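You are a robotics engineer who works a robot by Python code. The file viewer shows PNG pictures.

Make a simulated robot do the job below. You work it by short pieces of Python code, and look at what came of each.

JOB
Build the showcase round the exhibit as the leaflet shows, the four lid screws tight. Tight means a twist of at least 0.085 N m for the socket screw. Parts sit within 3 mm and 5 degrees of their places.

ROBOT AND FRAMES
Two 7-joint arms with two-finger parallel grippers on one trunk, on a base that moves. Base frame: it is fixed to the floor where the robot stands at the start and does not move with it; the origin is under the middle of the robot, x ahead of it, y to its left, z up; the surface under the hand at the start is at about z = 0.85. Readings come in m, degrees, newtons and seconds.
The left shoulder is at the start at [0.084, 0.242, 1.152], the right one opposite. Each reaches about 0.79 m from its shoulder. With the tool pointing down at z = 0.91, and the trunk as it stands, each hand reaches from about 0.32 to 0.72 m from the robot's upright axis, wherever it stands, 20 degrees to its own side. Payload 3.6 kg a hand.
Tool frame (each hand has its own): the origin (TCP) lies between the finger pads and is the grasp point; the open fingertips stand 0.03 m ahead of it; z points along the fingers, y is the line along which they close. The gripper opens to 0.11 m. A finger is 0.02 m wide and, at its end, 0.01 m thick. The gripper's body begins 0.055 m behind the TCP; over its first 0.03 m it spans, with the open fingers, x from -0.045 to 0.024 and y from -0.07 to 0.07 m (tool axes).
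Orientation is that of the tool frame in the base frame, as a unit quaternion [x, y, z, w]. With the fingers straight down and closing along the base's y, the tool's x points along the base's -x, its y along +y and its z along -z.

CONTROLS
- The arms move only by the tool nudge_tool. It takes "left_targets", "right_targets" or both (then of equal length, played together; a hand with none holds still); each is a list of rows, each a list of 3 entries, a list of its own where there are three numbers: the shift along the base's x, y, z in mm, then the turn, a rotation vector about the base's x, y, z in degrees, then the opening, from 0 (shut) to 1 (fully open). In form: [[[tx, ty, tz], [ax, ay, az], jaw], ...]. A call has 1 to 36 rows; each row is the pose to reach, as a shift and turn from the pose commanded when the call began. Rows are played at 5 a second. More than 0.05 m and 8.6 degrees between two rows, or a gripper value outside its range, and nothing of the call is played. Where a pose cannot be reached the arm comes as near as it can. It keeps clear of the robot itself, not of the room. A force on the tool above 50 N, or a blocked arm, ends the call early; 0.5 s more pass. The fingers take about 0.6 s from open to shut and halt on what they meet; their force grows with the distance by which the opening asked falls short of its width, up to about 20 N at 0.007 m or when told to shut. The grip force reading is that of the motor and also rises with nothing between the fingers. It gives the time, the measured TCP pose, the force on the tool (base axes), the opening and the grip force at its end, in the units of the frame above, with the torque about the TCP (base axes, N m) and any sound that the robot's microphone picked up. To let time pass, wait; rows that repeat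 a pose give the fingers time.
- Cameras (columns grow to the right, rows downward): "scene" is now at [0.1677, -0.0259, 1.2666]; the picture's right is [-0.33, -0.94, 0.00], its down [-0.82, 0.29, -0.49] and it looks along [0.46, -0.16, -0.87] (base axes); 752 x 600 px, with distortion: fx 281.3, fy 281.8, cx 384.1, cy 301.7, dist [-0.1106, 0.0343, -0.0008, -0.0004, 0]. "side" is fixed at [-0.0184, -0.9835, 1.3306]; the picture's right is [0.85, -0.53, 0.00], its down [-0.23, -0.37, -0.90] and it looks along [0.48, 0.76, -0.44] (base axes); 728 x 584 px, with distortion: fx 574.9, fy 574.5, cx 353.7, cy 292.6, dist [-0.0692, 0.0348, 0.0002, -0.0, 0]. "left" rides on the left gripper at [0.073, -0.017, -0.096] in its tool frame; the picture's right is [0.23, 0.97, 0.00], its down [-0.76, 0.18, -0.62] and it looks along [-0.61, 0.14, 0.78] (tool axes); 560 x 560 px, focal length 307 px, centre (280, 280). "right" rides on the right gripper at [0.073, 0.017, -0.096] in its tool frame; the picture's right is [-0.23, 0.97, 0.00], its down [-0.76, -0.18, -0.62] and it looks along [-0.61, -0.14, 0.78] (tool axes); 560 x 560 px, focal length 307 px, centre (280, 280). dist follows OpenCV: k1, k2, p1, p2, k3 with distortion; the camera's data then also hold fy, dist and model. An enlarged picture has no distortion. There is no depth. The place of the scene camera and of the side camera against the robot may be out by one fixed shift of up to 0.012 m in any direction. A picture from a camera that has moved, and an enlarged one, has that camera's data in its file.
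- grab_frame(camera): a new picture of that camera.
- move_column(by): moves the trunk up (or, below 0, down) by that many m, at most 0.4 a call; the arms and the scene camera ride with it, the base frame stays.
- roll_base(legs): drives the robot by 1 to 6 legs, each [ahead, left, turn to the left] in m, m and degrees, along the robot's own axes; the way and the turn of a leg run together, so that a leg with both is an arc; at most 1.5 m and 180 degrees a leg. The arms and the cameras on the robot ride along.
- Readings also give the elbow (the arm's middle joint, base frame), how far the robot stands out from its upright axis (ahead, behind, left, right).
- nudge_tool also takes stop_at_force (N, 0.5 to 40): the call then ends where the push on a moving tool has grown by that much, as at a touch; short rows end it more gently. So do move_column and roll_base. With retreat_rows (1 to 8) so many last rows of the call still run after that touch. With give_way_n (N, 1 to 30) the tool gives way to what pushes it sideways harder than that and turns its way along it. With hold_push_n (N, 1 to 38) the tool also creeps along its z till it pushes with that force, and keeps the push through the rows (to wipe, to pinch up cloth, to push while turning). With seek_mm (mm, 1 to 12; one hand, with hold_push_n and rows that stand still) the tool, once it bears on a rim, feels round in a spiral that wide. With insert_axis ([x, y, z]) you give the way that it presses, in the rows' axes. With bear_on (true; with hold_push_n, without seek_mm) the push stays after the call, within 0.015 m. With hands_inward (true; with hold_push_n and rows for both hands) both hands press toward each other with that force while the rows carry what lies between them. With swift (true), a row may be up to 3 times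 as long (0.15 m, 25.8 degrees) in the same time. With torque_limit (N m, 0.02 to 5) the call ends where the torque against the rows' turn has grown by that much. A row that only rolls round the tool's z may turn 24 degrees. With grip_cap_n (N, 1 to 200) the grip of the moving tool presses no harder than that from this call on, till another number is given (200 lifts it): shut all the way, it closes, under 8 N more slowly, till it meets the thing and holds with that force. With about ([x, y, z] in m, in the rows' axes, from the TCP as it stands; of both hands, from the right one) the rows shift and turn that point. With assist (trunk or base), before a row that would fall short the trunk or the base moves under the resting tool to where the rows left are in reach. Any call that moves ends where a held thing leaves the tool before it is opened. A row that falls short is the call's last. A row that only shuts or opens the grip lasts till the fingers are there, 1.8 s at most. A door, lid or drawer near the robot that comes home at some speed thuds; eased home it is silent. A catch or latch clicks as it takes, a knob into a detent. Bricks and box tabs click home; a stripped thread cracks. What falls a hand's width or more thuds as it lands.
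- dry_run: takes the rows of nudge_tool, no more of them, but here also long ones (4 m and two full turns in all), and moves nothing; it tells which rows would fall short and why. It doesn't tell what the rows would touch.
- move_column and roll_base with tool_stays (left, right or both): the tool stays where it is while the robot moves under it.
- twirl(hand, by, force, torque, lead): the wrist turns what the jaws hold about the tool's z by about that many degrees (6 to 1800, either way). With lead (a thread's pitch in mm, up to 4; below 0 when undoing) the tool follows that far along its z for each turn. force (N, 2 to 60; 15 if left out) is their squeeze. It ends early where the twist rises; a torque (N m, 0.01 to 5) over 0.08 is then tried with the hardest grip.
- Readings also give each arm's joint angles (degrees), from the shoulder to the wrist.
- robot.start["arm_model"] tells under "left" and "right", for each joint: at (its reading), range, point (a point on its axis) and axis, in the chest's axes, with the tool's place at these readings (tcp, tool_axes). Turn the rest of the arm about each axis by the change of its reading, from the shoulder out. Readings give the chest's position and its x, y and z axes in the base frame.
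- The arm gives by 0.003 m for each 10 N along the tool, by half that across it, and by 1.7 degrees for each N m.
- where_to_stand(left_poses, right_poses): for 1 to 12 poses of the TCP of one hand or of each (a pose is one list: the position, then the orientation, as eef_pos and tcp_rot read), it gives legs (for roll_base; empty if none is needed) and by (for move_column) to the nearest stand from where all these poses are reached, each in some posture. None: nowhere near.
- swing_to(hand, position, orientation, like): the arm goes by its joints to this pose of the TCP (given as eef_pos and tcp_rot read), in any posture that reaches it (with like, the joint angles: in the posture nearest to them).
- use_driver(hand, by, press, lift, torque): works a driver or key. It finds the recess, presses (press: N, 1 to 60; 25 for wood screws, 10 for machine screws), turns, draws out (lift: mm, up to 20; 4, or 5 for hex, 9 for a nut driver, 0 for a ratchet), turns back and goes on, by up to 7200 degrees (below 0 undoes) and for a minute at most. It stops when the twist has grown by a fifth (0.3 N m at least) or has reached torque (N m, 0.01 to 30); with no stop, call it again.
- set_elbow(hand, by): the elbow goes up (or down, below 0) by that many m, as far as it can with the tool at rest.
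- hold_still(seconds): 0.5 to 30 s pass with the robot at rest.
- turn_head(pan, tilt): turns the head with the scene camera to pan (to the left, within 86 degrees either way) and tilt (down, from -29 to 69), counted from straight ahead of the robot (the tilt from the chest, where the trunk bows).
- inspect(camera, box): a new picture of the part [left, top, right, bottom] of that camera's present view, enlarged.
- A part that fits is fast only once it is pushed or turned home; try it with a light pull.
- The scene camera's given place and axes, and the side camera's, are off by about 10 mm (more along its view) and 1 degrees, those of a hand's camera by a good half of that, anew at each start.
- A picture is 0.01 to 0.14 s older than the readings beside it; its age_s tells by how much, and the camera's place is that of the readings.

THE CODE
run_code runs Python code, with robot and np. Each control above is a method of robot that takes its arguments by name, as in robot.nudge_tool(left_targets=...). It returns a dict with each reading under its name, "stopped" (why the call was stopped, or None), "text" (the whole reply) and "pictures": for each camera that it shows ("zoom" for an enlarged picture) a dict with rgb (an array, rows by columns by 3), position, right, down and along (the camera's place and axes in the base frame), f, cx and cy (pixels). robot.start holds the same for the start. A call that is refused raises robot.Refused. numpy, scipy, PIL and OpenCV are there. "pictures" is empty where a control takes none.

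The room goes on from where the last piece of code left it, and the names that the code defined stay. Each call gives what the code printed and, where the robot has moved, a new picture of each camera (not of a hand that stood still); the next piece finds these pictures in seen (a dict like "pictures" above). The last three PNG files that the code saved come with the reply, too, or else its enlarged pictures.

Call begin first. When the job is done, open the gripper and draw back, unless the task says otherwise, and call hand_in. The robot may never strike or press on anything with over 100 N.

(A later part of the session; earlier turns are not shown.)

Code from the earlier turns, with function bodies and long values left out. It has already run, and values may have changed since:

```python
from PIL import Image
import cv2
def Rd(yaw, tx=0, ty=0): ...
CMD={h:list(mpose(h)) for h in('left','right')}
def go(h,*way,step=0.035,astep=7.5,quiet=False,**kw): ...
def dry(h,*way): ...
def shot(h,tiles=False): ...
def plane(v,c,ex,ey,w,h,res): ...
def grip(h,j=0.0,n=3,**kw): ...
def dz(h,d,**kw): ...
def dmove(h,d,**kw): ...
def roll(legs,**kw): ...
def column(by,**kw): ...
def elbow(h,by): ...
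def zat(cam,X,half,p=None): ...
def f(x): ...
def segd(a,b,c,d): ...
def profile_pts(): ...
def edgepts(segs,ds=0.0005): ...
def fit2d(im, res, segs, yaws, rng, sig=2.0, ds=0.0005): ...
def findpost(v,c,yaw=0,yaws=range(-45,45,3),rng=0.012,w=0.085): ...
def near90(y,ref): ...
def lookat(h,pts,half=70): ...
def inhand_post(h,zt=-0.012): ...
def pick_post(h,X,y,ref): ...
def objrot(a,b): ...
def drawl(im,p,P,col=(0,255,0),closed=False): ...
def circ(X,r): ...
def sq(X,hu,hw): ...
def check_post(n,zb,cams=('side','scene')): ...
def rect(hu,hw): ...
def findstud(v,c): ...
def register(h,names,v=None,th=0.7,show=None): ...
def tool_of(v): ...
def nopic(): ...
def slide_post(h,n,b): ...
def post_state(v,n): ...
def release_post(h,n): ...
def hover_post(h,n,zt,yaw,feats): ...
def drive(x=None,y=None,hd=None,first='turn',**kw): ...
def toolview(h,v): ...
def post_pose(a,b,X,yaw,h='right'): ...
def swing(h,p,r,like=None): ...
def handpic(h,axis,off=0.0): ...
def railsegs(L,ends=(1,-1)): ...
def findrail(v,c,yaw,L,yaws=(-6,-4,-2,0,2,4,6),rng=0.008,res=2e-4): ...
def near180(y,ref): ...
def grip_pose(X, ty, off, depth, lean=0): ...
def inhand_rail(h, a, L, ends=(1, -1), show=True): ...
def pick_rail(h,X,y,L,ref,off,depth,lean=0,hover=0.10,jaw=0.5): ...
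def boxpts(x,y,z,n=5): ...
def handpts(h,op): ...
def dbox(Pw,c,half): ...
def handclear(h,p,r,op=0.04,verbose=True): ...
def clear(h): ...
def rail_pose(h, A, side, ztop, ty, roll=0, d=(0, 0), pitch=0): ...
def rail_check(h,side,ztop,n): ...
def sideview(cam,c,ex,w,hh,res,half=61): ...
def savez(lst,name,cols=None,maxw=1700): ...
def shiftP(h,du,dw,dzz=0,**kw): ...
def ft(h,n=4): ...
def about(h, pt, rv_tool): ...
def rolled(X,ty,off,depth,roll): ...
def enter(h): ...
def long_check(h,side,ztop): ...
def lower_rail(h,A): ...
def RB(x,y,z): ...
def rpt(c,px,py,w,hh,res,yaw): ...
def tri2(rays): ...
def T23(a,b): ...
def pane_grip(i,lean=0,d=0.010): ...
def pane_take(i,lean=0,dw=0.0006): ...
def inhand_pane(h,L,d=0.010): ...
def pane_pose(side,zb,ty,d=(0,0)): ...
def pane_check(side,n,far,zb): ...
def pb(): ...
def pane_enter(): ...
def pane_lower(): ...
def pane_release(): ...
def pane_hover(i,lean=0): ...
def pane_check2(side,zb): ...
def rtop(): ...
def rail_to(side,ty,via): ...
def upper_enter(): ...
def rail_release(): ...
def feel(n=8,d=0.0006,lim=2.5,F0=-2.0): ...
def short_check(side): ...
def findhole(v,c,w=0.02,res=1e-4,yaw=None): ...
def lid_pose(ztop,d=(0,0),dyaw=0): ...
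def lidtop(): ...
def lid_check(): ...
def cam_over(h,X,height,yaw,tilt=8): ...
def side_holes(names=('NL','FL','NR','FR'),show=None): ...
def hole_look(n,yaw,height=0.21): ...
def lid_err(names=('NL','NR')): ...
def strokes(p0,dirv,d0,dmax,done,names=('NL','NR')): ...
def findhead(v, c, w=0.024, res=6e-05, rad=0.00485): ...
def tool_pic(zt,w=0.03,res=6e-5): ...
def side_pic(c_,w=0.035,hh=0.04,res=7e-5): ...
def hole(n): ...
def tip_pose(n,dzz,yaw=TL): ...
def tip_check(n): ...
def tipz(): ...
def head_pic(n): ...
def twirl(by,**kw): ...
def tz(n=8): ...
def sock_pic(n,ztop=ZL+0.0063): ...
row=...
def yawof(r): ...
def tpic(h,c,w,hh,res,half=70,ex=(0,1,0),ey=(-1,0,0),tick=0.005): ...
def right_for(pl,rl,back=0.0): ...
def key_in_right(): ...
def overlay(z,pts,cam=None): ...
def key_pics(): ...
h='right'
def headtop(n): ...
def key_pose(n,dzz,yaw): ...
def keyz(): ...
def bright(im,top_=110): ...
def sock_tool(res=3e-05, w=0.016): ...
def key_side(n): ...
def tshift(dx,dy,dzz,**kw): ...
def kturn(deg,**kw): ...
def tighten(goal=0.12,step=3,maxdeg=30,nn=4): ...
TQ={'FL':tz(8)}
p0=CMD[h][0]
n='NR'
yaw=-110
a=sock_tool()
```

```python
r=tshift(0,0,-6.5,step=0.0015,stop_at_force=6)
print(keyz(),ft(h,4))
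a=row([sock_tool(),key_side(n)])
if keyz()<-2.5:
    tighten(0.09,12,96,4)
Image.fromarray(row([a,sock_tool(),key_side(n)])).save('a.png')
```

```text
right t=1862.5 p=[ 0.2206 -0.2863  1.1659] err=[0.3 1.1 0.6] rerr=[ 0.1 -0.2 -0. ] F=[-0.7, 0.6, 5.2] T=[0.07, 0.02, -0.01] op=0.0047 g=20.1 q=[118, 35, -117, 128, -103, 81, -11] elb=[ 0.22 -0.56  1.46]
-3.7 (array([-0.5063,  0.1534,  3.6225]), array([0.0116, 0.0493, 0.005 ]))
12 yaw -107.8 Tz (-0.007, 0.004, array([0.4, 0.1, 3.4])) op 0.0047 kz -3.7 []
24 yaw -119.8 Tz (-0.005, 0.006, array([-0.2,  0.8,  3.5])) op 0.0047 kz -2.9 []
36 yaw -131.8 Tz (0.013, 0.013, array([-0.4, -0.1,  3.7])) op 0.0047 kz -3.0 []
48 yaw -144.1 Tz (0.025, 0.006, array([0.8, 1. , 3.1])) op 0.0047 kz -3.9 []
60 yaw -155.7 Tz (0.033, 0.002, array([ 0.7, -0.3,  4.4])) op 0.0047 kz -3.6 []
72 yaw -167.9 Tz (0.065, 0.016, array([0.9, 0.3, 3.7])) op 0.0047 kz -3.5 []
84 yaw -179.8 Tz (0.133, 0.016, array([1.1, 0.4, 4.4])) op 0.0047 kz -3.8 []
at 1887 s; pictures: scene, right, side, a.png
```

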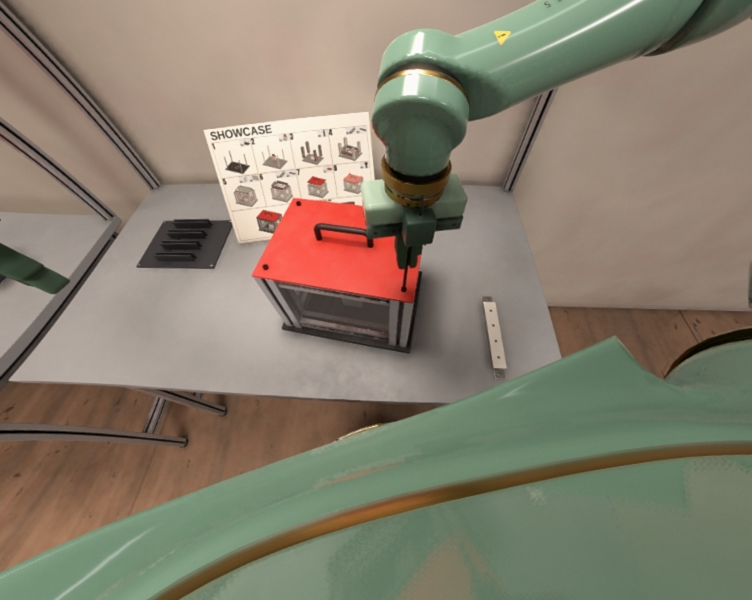

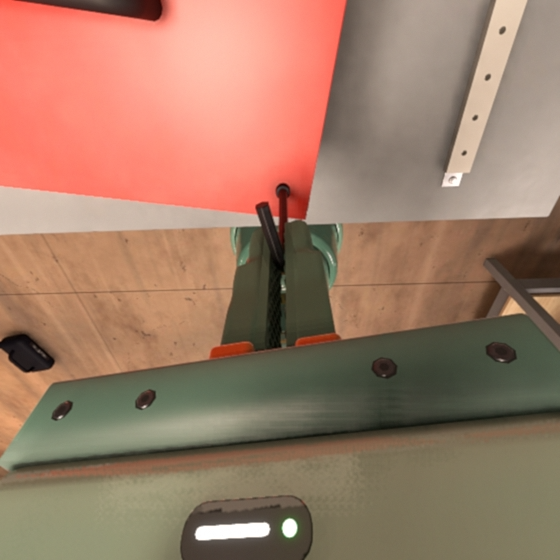

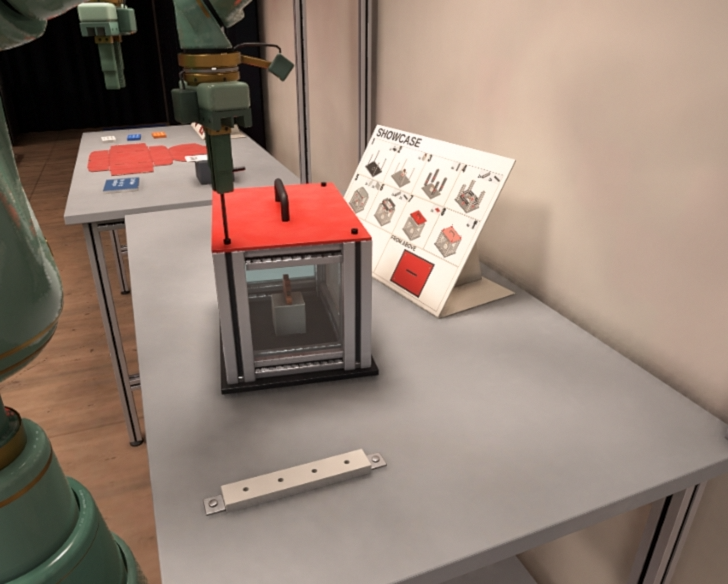

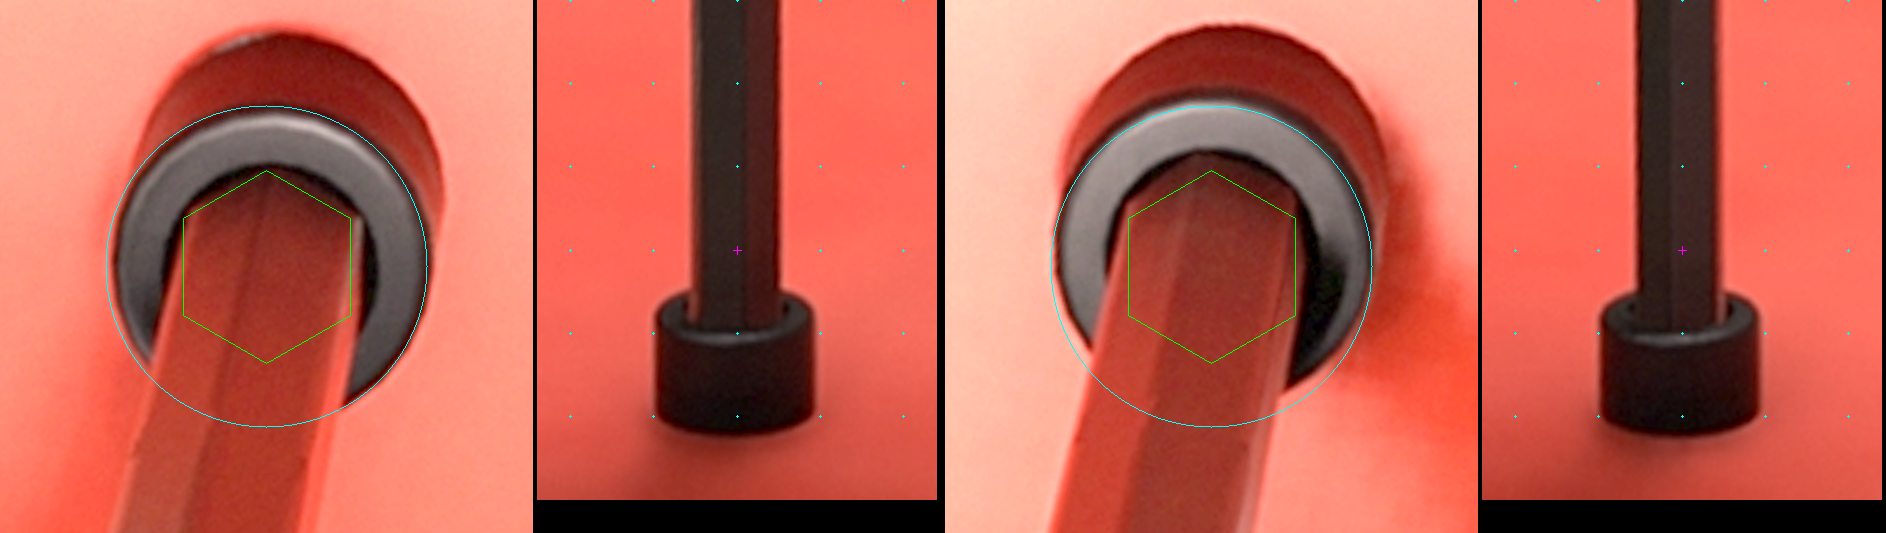

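```python
t=tz(12); print(t)
if t[0]<0.13: tighten(0.13,5,30,10)
TQ[n]=tz(10); print(TQ)
```

```text
(0.083, 0.006, array([ 0.7, -0.1,  4.4]))
5 yaw 175.1 Tz (0.098, 0.009, array([ 0.5, -0.6,  4. ])) op 0.0047 kz -3.9 []
10 yaw 170.4 Tz (0.106, 0.006, array([ 0.9, -0.7,  3.8])) op 0.0047 kz -3.9 []
15 yaw 165.3 Tz (0.125, 0.011, array([ 1.2, -0.3,  4.5])) op 0.0048 kz -4.1 []
20 yaw 160.3 Tz (0.141, 0.01, array([0.9, 0.6, 4.1])) op 0.0048 kz -3.8 []
{'FL': (0.125, 0.009, array([0.6, 0.1, 3.8])), 'NR': (0.119, 0.006, array([1. , 0.5, 4.2]))}
at 1922 s; pictures: scene, right, side
```

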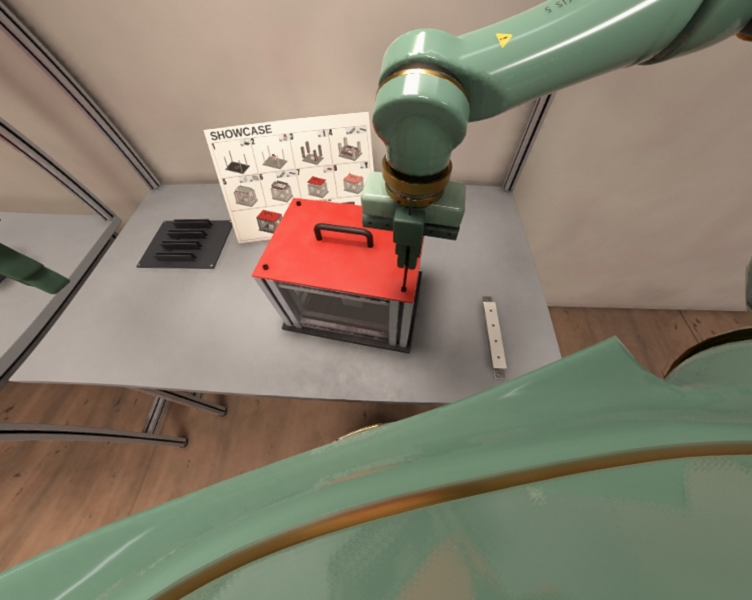

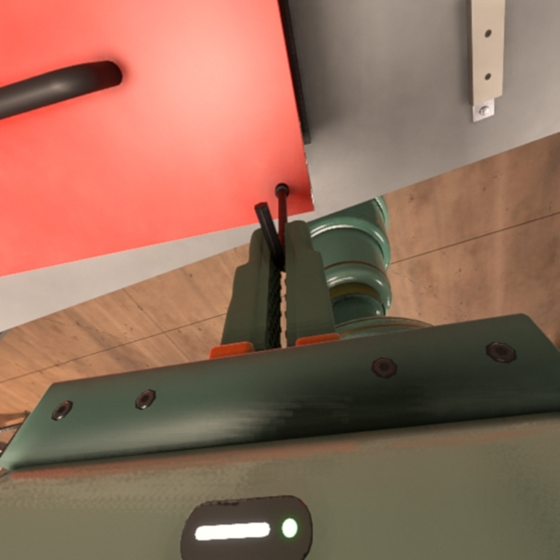

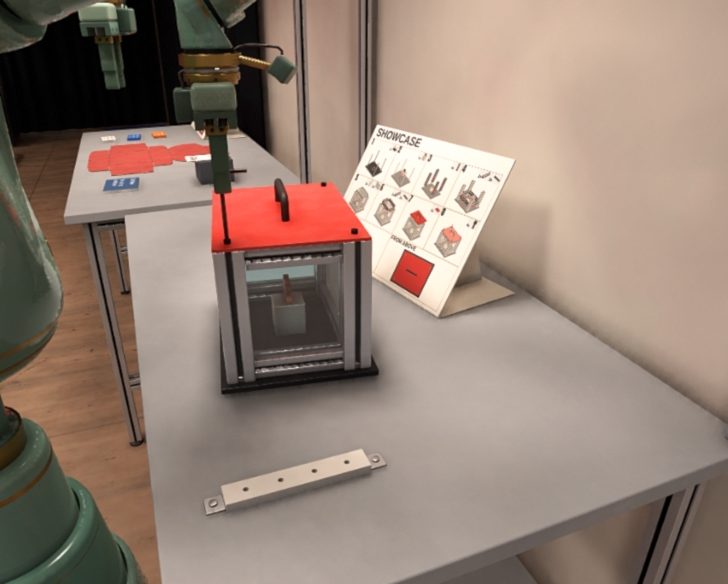

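```python
kturn(5); TQ[n]=tz(14); print(TQ)
def withdraw():
    kturn(-3); print('unloaded',tz(3))
    r=dz(h,0.008,step=0.002,stop_at_force=8,gain=0); print(keyz()); assert not r['bad']
    dz(h,0.02,gain=0,quiet=True)
    return row([sock_tool(),tpic(h,[0,0,0.098],0.02,0.02,4e-5,47,tick=0.002)])
a=withdraw(); Image.fromarray(a).save('a.png')
p0=CMD[h][0]; go(h,((p0[0],p0[1],1.235),),quiet=True)
n='NL'; yaw=-110
r=go(h,key_pose(n,0.065,yaw),key_pose(n,0.035,yaw)); r=go(h,key_pose(n,0.022,yaw),step=0.007,stop_at_force=3)
Image.fromarray(row([sock_tool(),key_side(n)])).save('b.png'); print(keyz())
```

```text
{'FL': (0.125, 0.009, array([0.6, 0.1, 3.8])), 'NR': (0.146, 0.007, array([0.7, 0.2, 3.9]))}
unloaded (0.057, 0.02, array([0.5, 0. , 3.8]))
   >> stopped in row 4 (right hand): the force on the tool changed by as much as was asked; the commanded pose now lies on the row's line, as far along as the tool got
STOP right t=1933.4 p=[ 0.221  -0.2888  1.1677] err=[-0.4  1.9  2.4] rerr=[ 0.1 -0.3  0.2] F=[0.6, 1.3, 2.2] T=[0.05, -0.07, 0.05] op=0.0048 g=19.5 q=[112, 38, -110, 128, -108, 89, 92] elb=[ 0.23 -0.57  1.43]
-3.6
Traceback (most recent call last):
  File "code224", line 8, in <module>
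    a=withdraw(); Image.fromarray(a).save('a.png')
  File "code224", line 5, in withdraw
    r=dz(h,0.008,step=0.002,stop_at_force=8,gain=0); print(keyz()); assert not r['bad']
                                                                           ^^^^^^^^^^^^
AssertionError
at 1933 s; pictures: scene, side
```

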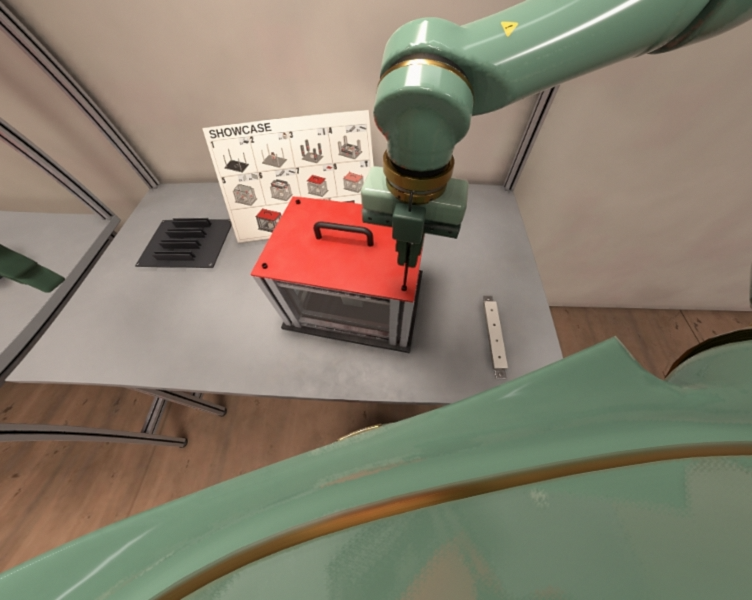

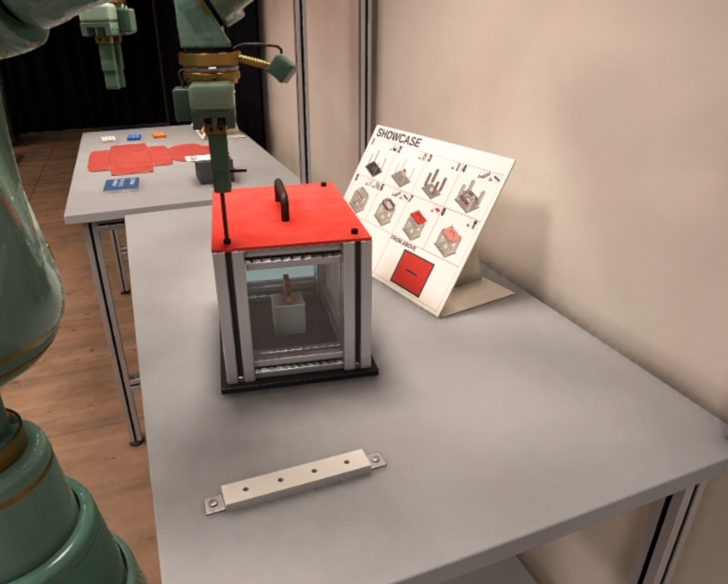

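```python
kturn(-4); print('unloaded',tz(5))
r=dz(h,0.008,step=0.002,stop_at_force=8,gain=0); print(keyz())
if not r['bad']:
    dz(h,0.02,gain=0,quiet=True)
Image.fromarray(row([sock_tool(),tpic(h,[0,0,0.098],0.02,0.02,4e-5,47,tick=0.002),key_side(n)])).save('a.png')
```

```text
unloaded (-0.016, 0.008, array([ 1.1,  0.2, -0.7]))
right t=1937.8 p=[ 0.2218 -0.2893  1.1749] err=[ 0.2 -0.4  0.2] rerr=[-0.2  0.3 -0.3] F=[0.1, -0.2, 0.4] T=[-0.02, -0.02, 0.0] op=0.0048 g=20.1 q=[113, 38, -109, 128, -107, 90, 88] elb=[ 0.22 -0.57  1.43]
4.4
at 1938 s; pictures: scene, right, side, a.png
```

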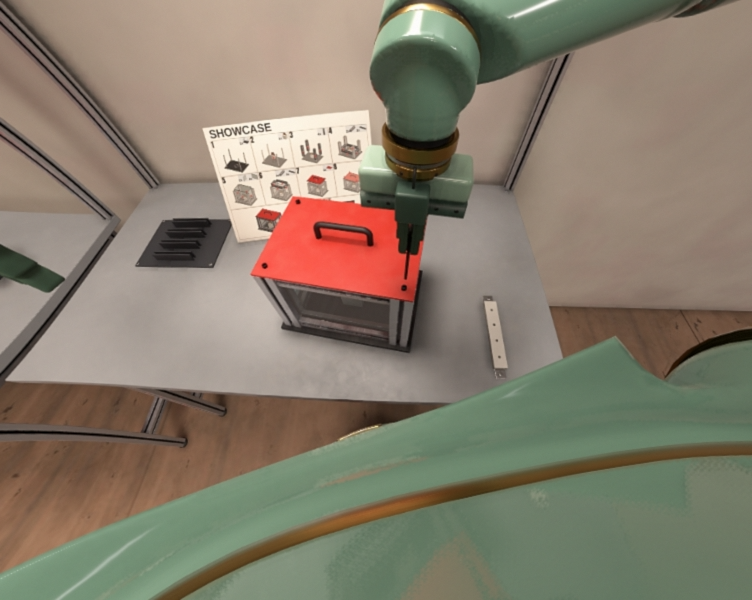

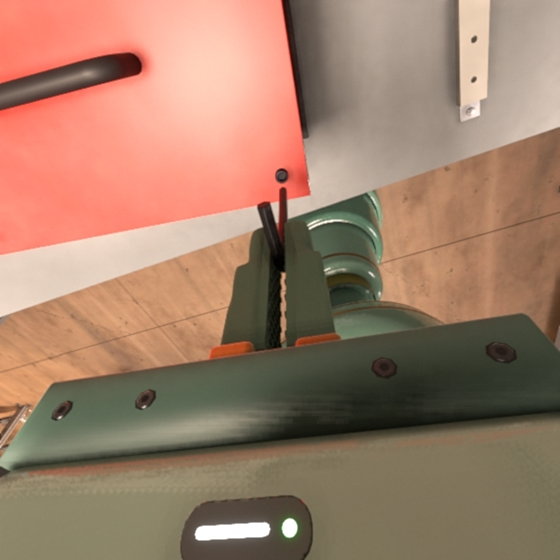

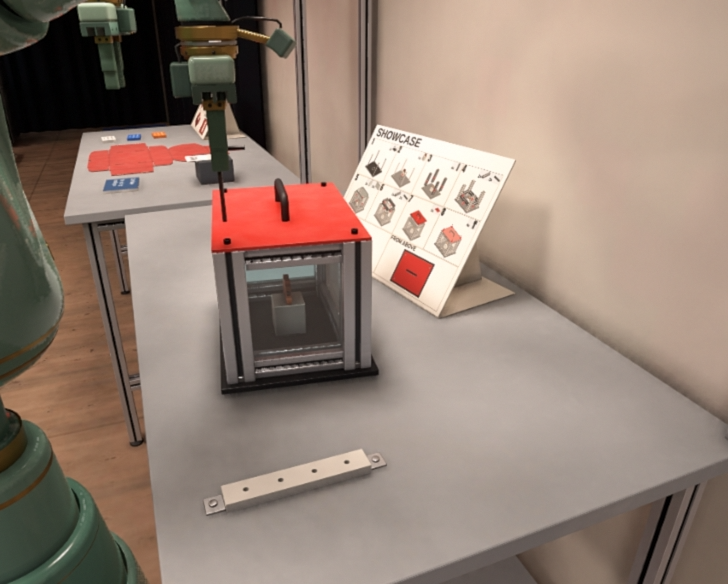

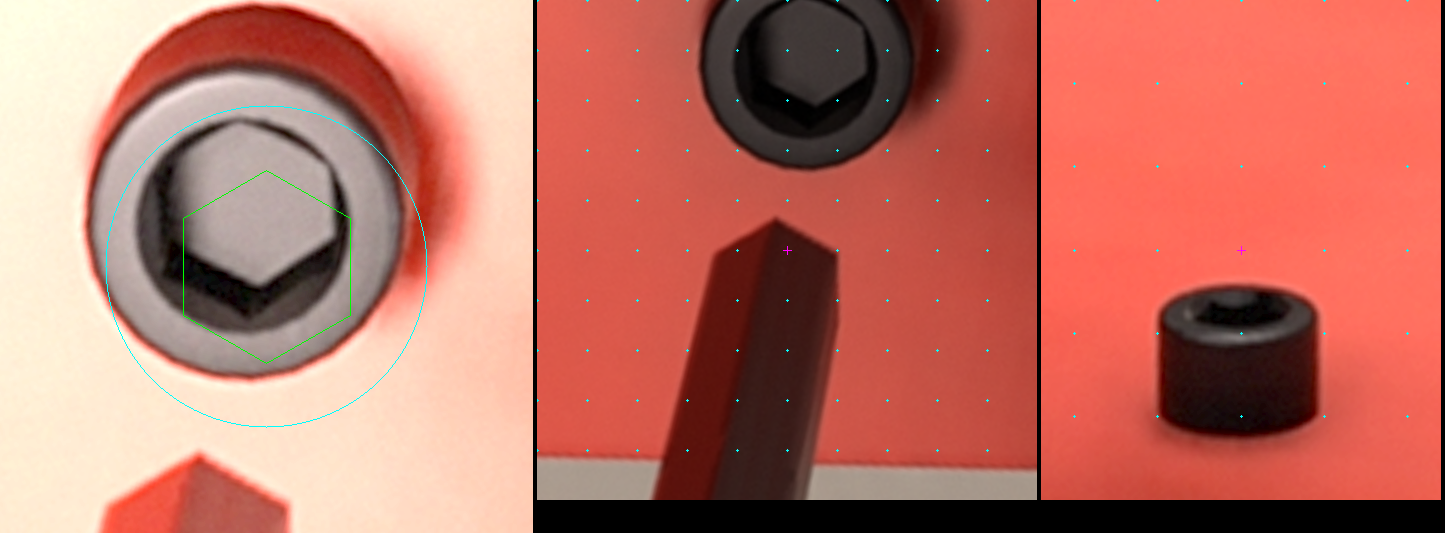

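```python
KP=np.array([-0.00155,-0.00045,0.098])
def withdraw():
    kturn(-6); print('unloaded',tz(4))
    r=dz(h,0.008,step=0.002,stop_at_force=8,gain=0); print(keyz()); assert not r['bad']
    dz(h,0.02,gain=0,quiet=True)
    return row([sock_tool(),tpic(h,[0,0,0.098],0.02,0.02,4e-5,47,tick=0.002)])
p0=CMD[h][0]; go(h,((p0[0],p0[1],1.23),),quiet=True)
n='NL'; yaw=-110
r=go(h,key_pose(n,0.06,yaw),key_pose(n,0.035,yaw)); r=go(h,key_pose(n,0.022,yaw),step=0.007,stop_at_force=3)
Image.fromarray(row([sock_tool(),key_side(n)])).save('b.png'); print(keyz())
```

```text
right t=1942.3 p=[ 0.3056 -0.0515  1.206 ] err=[-0.3  0.2  0.7] rerr=[-0.4 -0.2 -0.1] F=[-0.2, -0.9, 0.0] T=[0.03, 0.01, -0.01] op=0.0048 g=20.5 q=[110, -8, -108, 65, -94, 96, -21] elb=[ 0.22 -0.32  1.43]
right t=1943.3 p=[ 0.3062 -0.0515  1.1937] err=[0.3 0.2 1.4] rerr=[-0.2 -0.1  0. ] F=[0.2, 1.2, 0.4] T=[0.01, -0.04, 0.03] op=0.0048 g=19.8 q=[109, -8, -108, 66, -95, 95, -20] elb=[ 0.22 -0.33  1.43]
22.5
at 1943 s; pictures: scene, right, side, b.png
```

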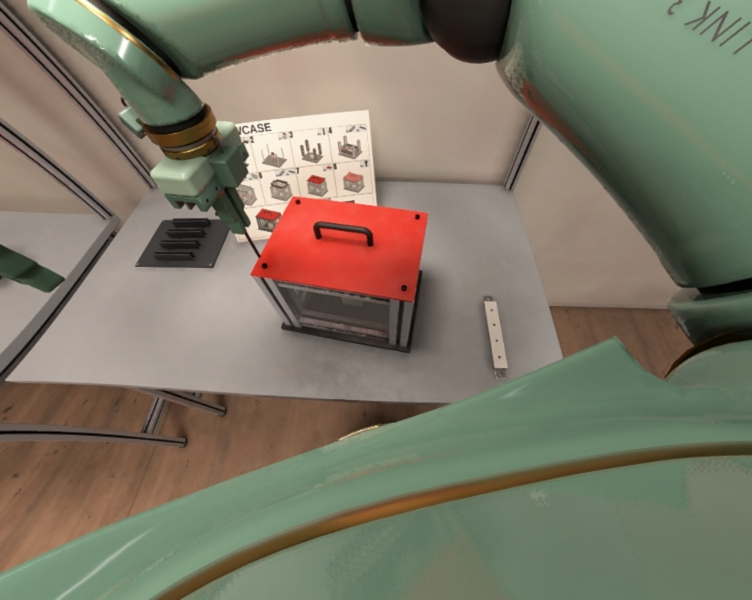

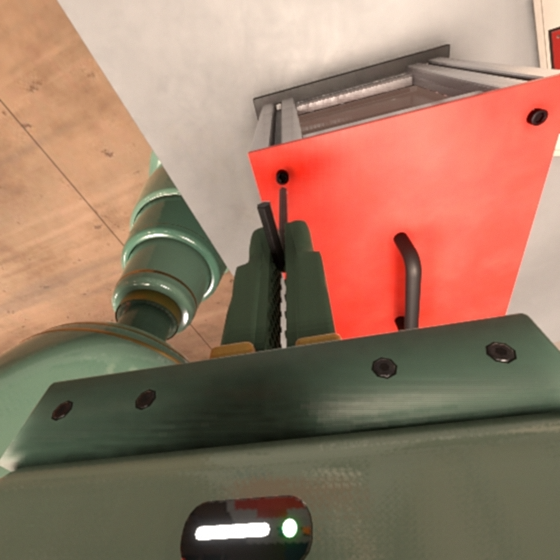

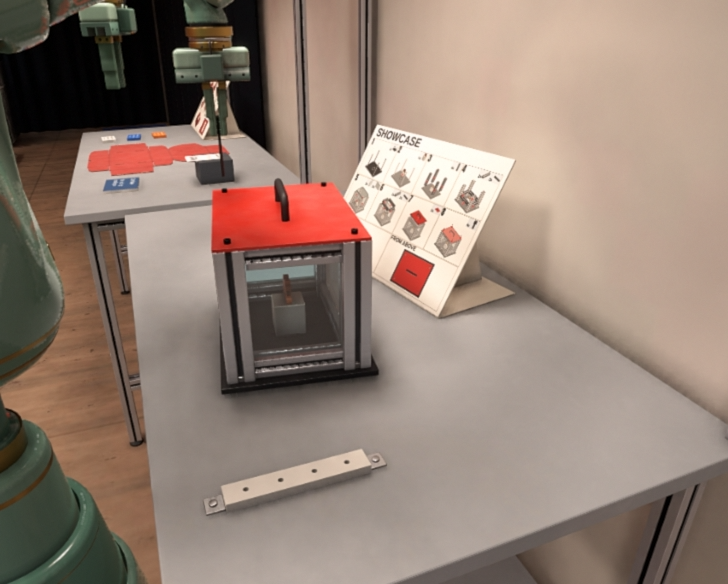

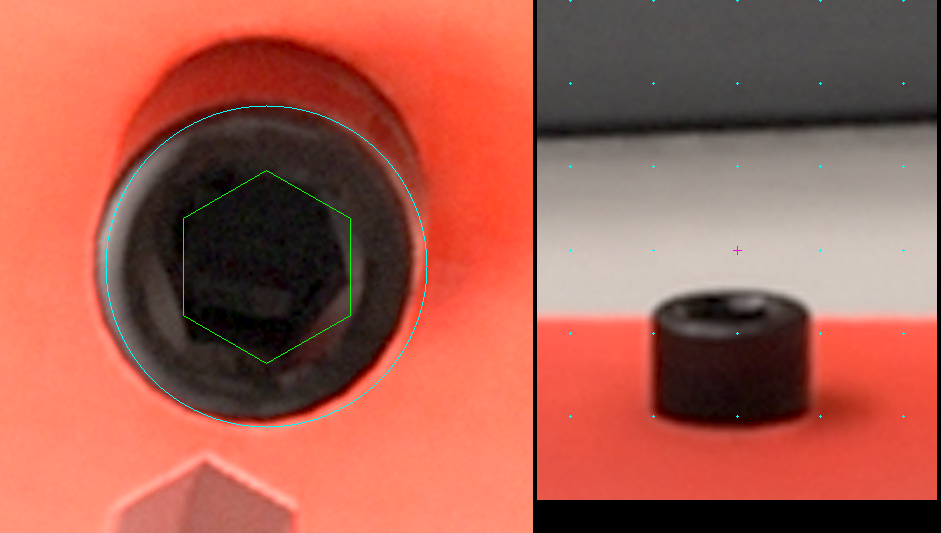

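```python
def sock_avg(k=5,res=3e-5,w=0.016,top_=45):
    zt=KP[2]+keyz()/1000; c=np.array([KP[0],KP[1],zt]); acc=0
    for _ in range(k):
        v=shot(h); t=toolview(h,v); t['tiles']=[zat(h,c,47,t)]
        acc=acc+plane(t,c,[0,1,0],[-1,0,0],w,w,res)[0].astype(float)/k
    im=np.ascontiguousarray(bright(cv2.GaussianBlur(acc,(0,0),1.5),top_)); N=im.shape[0]
    P=np.array([[N/2+np.sin(a)*0.00289/res,N/2-np.cos(a)*0.00289/res] for a in np.radians(np.arange(0,360,60))])
    for q in P: cv2.circle(im,tuple(int(round(x)) for x in q),2,(0,255,0),-1)
    cv2.circle(im,(N//2,N//2),int(0.00485/res),(0,255,255),1)
    return im
a=sock_avg()
kturn(-20); dz(h,0,gain=0,quiet=True)
Image.fromarray(row([a,sock_avg()])).save('b.png'); print(keyz())
```

```text
21.2
at 1945 s; pictures: scene, right, side, b.png
```

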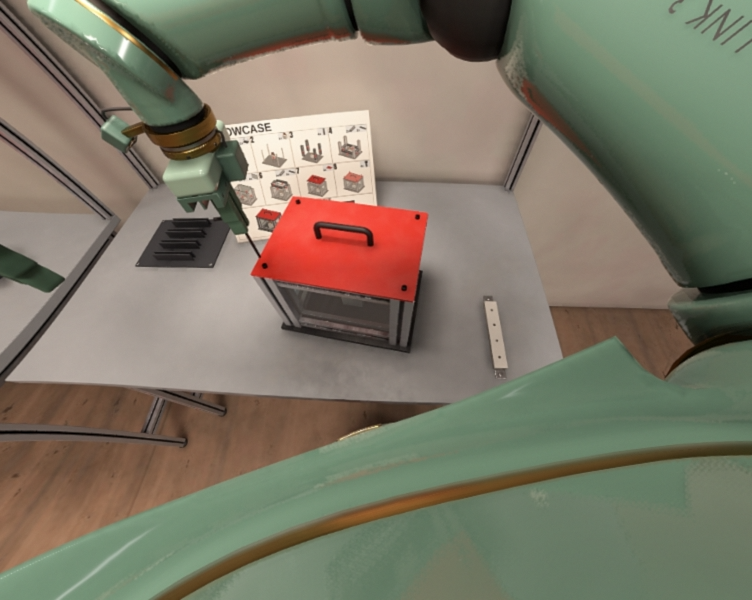

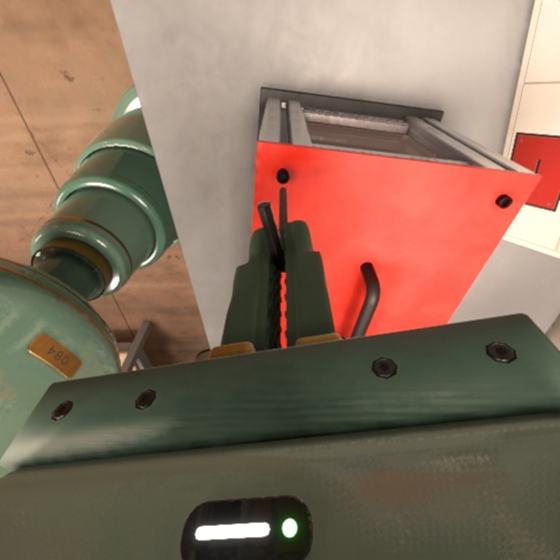

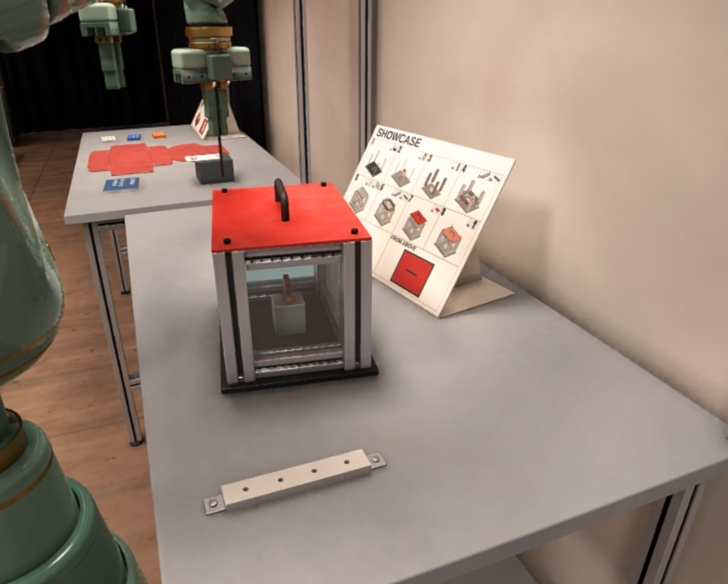

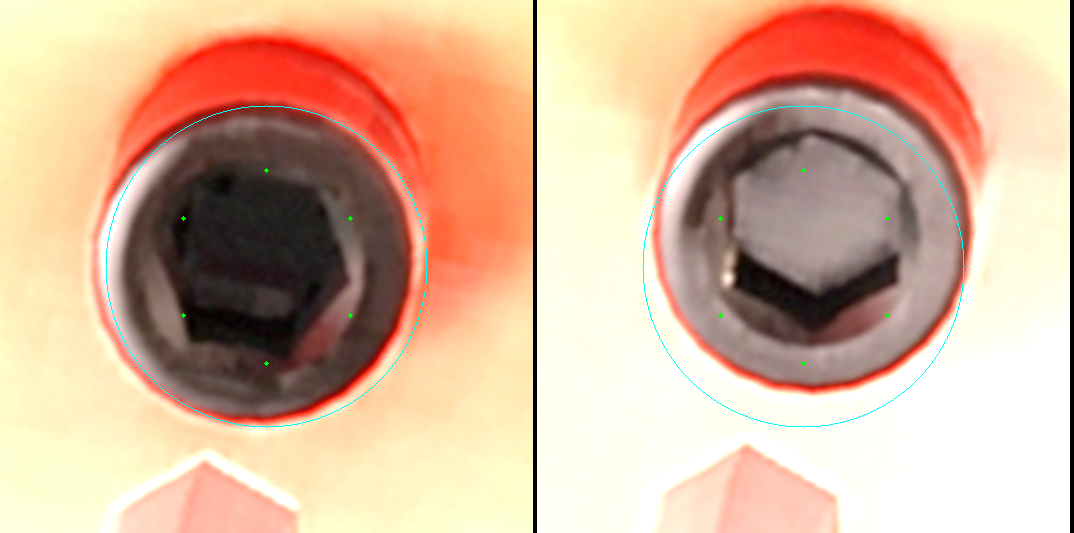

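```python
r=tshift(0.8,0.2,-18.5,step=0.006,stop_at_force=3)
Image.fromarray(row([sock_tool(),key_side(n)])).save('a.png'); print(keyz())
```

```text
right t=1946.7 p=[ 0.3058 -0.0518  1.1732] err=[ 0.1 -1.  -0.7] rerr=[-0.2 -0.  -0.1] F=[-0.1, 0.0, 0.1] T=[0.0, 0.0, -0.04] op=0.0048 g=19.4 q=[107, -8, -109, 66, -95, 93, -38] elb=[ 0.23 -0.32  1.41]
3.0
at 1947 s; pictures: scene, right, side, a.png
```

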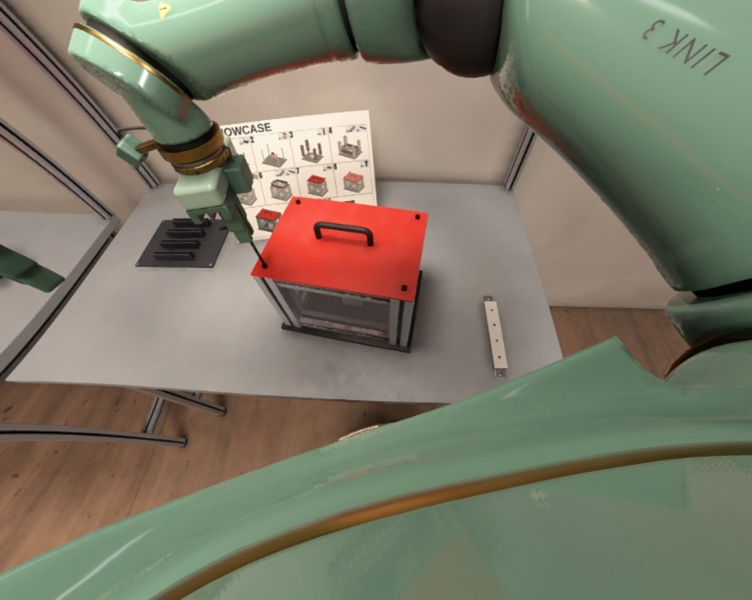

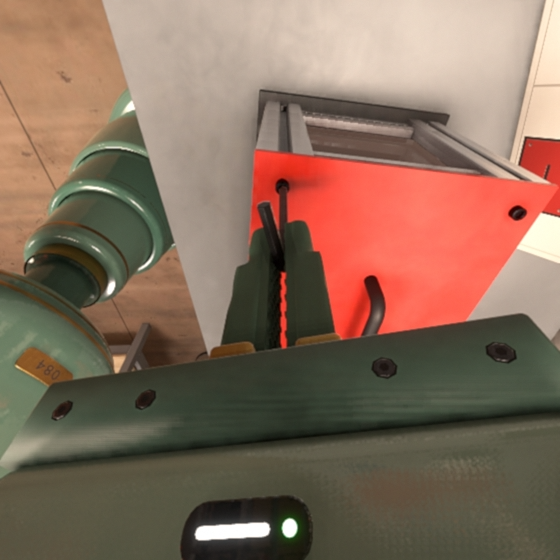

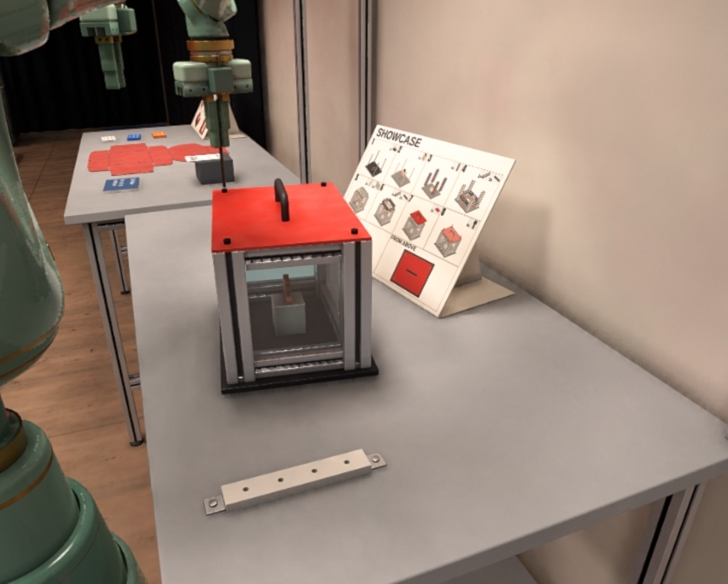

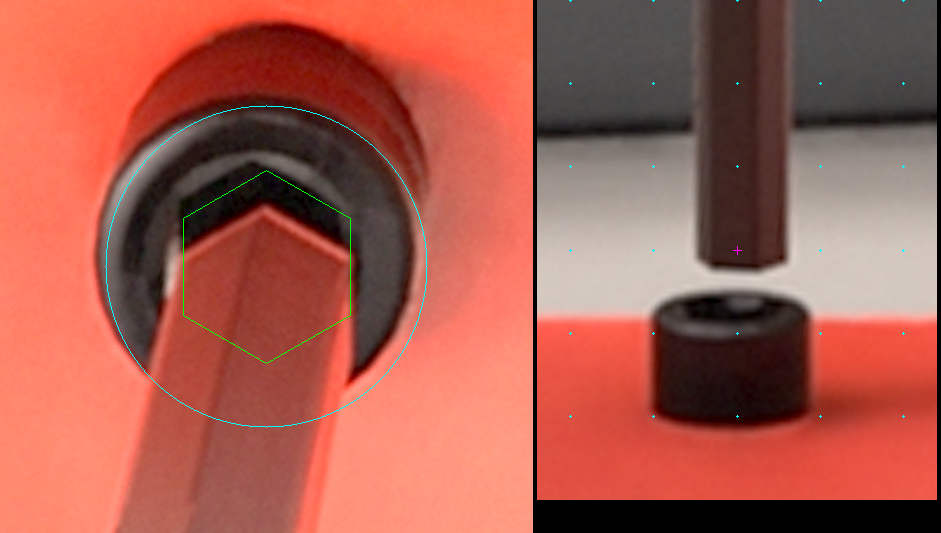

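```python
tshift(0.3,-0.45,-1.5,quiet=True)
r=tshift(0,0,-6.8,step=0.0015,stop_at_force=6)
print(keyz(),ft(h,4))
a=row([sock_tool(),key_side(n)])
if keyz()<-2.5:
    tighten(0.09,12,108,6)
Image.fromarray(row([a,sock_tool(),key_side(n)])).save('a.png')
```

```text
right t=1948.3 p=[ 0.3045 -0.0515  1.1662] err=[-0.7 -1.   0.6] rerr=[-0.2 -0.  -0.1] F=[-0.8, -0.3, 3.4] T=[-0.06, 0.03, 0.01] op=0.0048 g=19.9 q=[106, -9, -110, 66, -96, 92, -38] elb=[ 0.23 -0.32  1.41]
-3.7 (array([-0.0068, -0.4485,  3.205 ]), array([-0.0426,  0.0299, -0.0075]))
12 yaw -101.8 Tz (0.002, 0.011, array([-0.2, -0.5,  3.8])) op 0.0048 kz -4.3 []
24 yaw -114.1 Tz (-0.005, 0.005, array([0.9, 0.5, 3.7])) op 0.0048 kz -4.0 []
36 yaw -125.7 Tz (-0.008, 0.006, array([0.4, 0.3, 3.6])) op 0.0048 kz -3.0 []
48 yaw -137.8 Tz (0.002, 0.008, array([ 0.7, -0.6,  3.6])) op 0.0048 kz -3.9 []
60 yaw -150.1 Tz (0.015, 0.015, array([-0. , -0.9,  4. ])) op 0.0048 kz -3.1 []
72 yaw -161.9 Tz (0.052, 0.007, array([ 1. , -0.6,  4. ])) op 0.0048 kz -3.9 []
84 yaw -173.7 Tz (0.057, 0.005, array([1.1, 0.1, 3.8])) op 0.0048 kz -3.8 []
96 yaw 174.2 Tz (0.073, 0.009, array([ 0.9, -0.7,  3.9])) op 0.0048 kz -3.8 []
108 yaw 162.4 Tz (0.108, 0.007, array([ 1. , -0.8,  3.9])) op 0.0049 kz -3.8 []
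at 1988 s; pictures: scene, right, side, a.png
```

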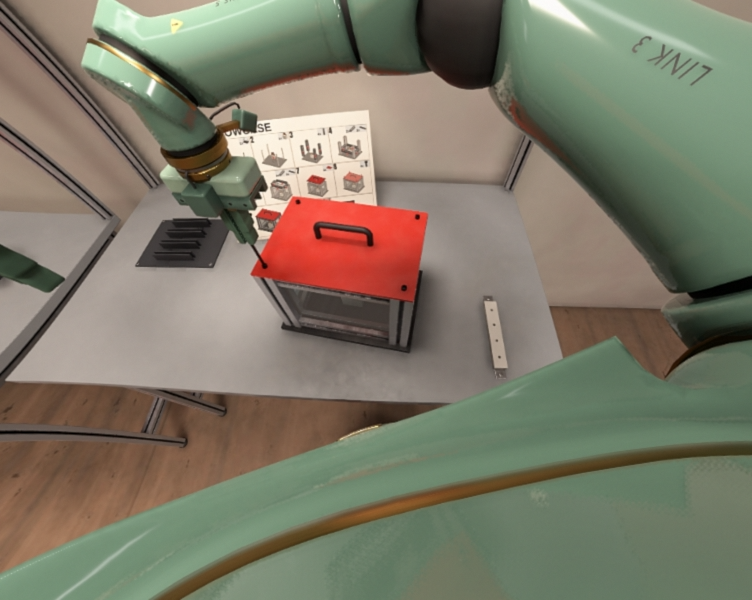

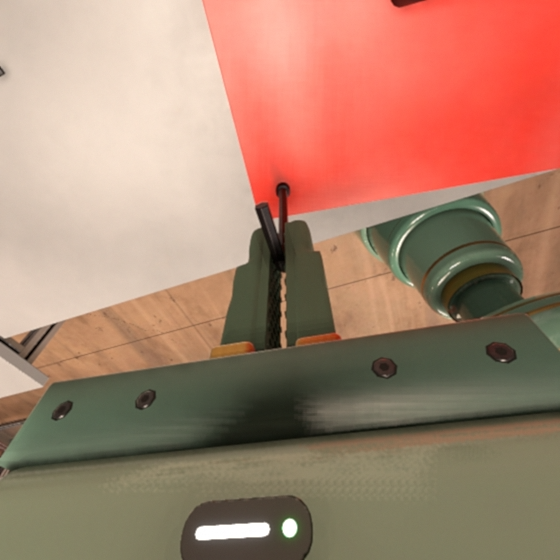

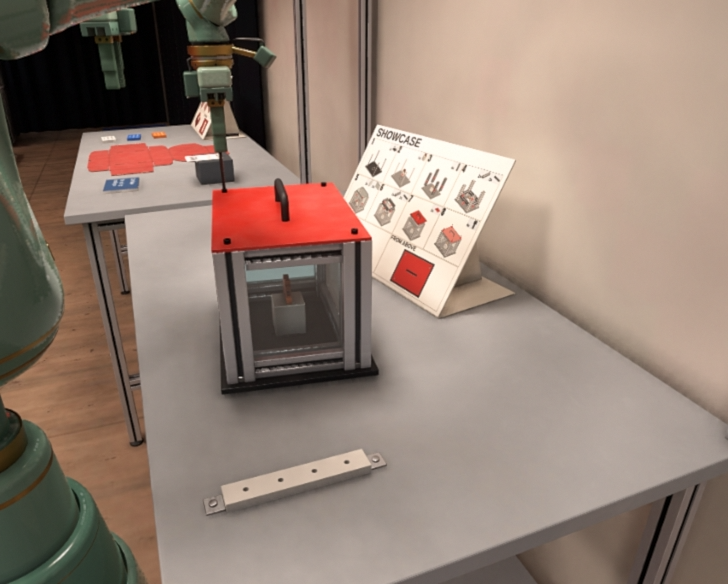

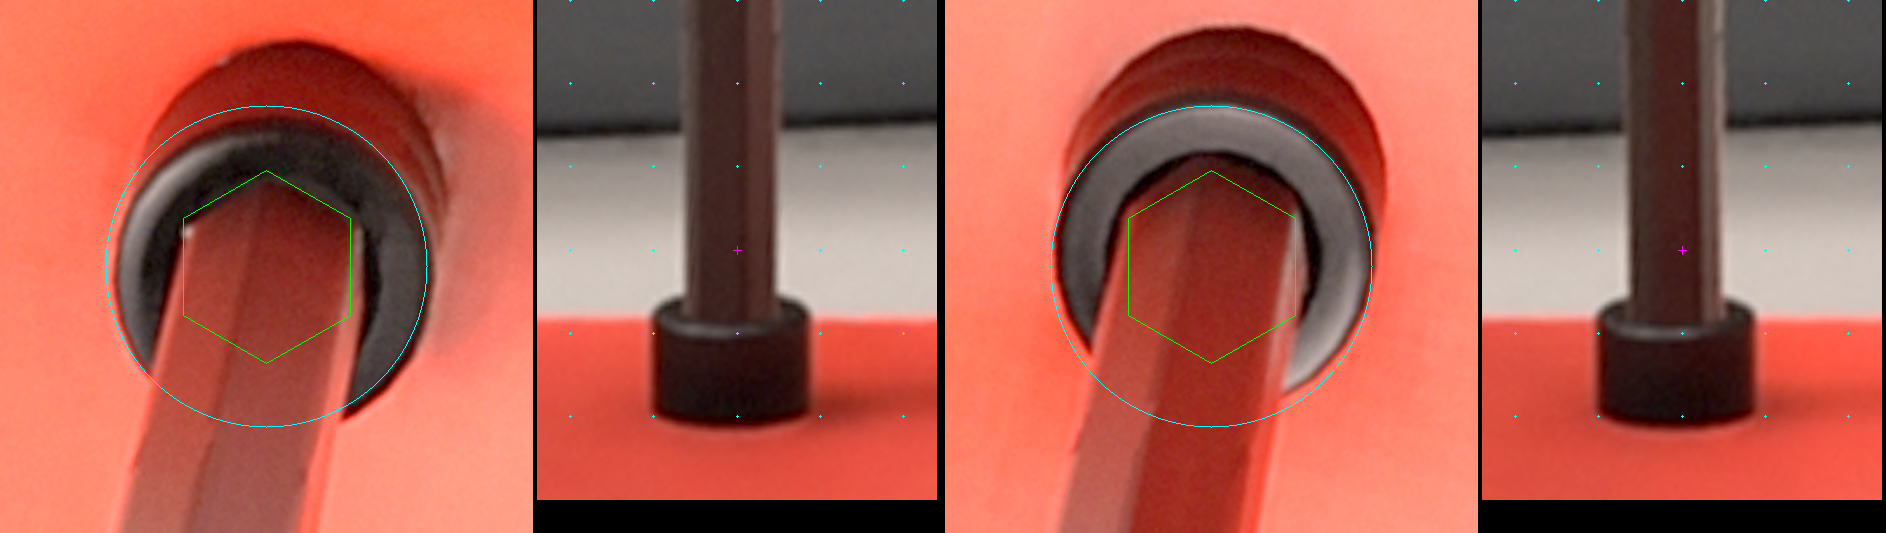

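```python
kturn(10)
tighten(0.135,5,20,10)
TQ[n]=tz(12); print(TQ)
Image.fromarray(withdraw()).save('a.png')
```

```text
5 yaw 147.2 Tz (0.128, 0.005, array([ 1.2, -0.6,  1.6])) op 0.0048 kz -3.8 []
10 yaw 142.2 Tz (0.151, 0.006, array([ 0.7, -0.9,  3.8])) op 0.0047 kz -3.9 []
{'FL': (0.125, 0.009, array([0.6, 0.1, 3.8])), 'NR': (0.146, 0.007, array([0.7, 0.2, 3.9])), 'NL': (0.142, 0.006, array([ 0.6, -0.8,  3.9]))}
unloaded (-0.007, 0.008, array([-0.1,  0.4,  3.6]))
right t=2011.2 p=[ 0.3052 -0.0533  1.1726] err=[-0.7 -0.  -1. ] rerr=[0.2 0.  0.1] F=[-0.7, -0.2, -0.9] T=[-0.02, 0.01, -0.01] op=0.005 g=20.1 q=[106, -7, -106, 67, -99, 94, 84] elb=[ 0.23 -0.33  1.41]
3.0
at 2012 s; pictures: scene, right, side, a.png
```

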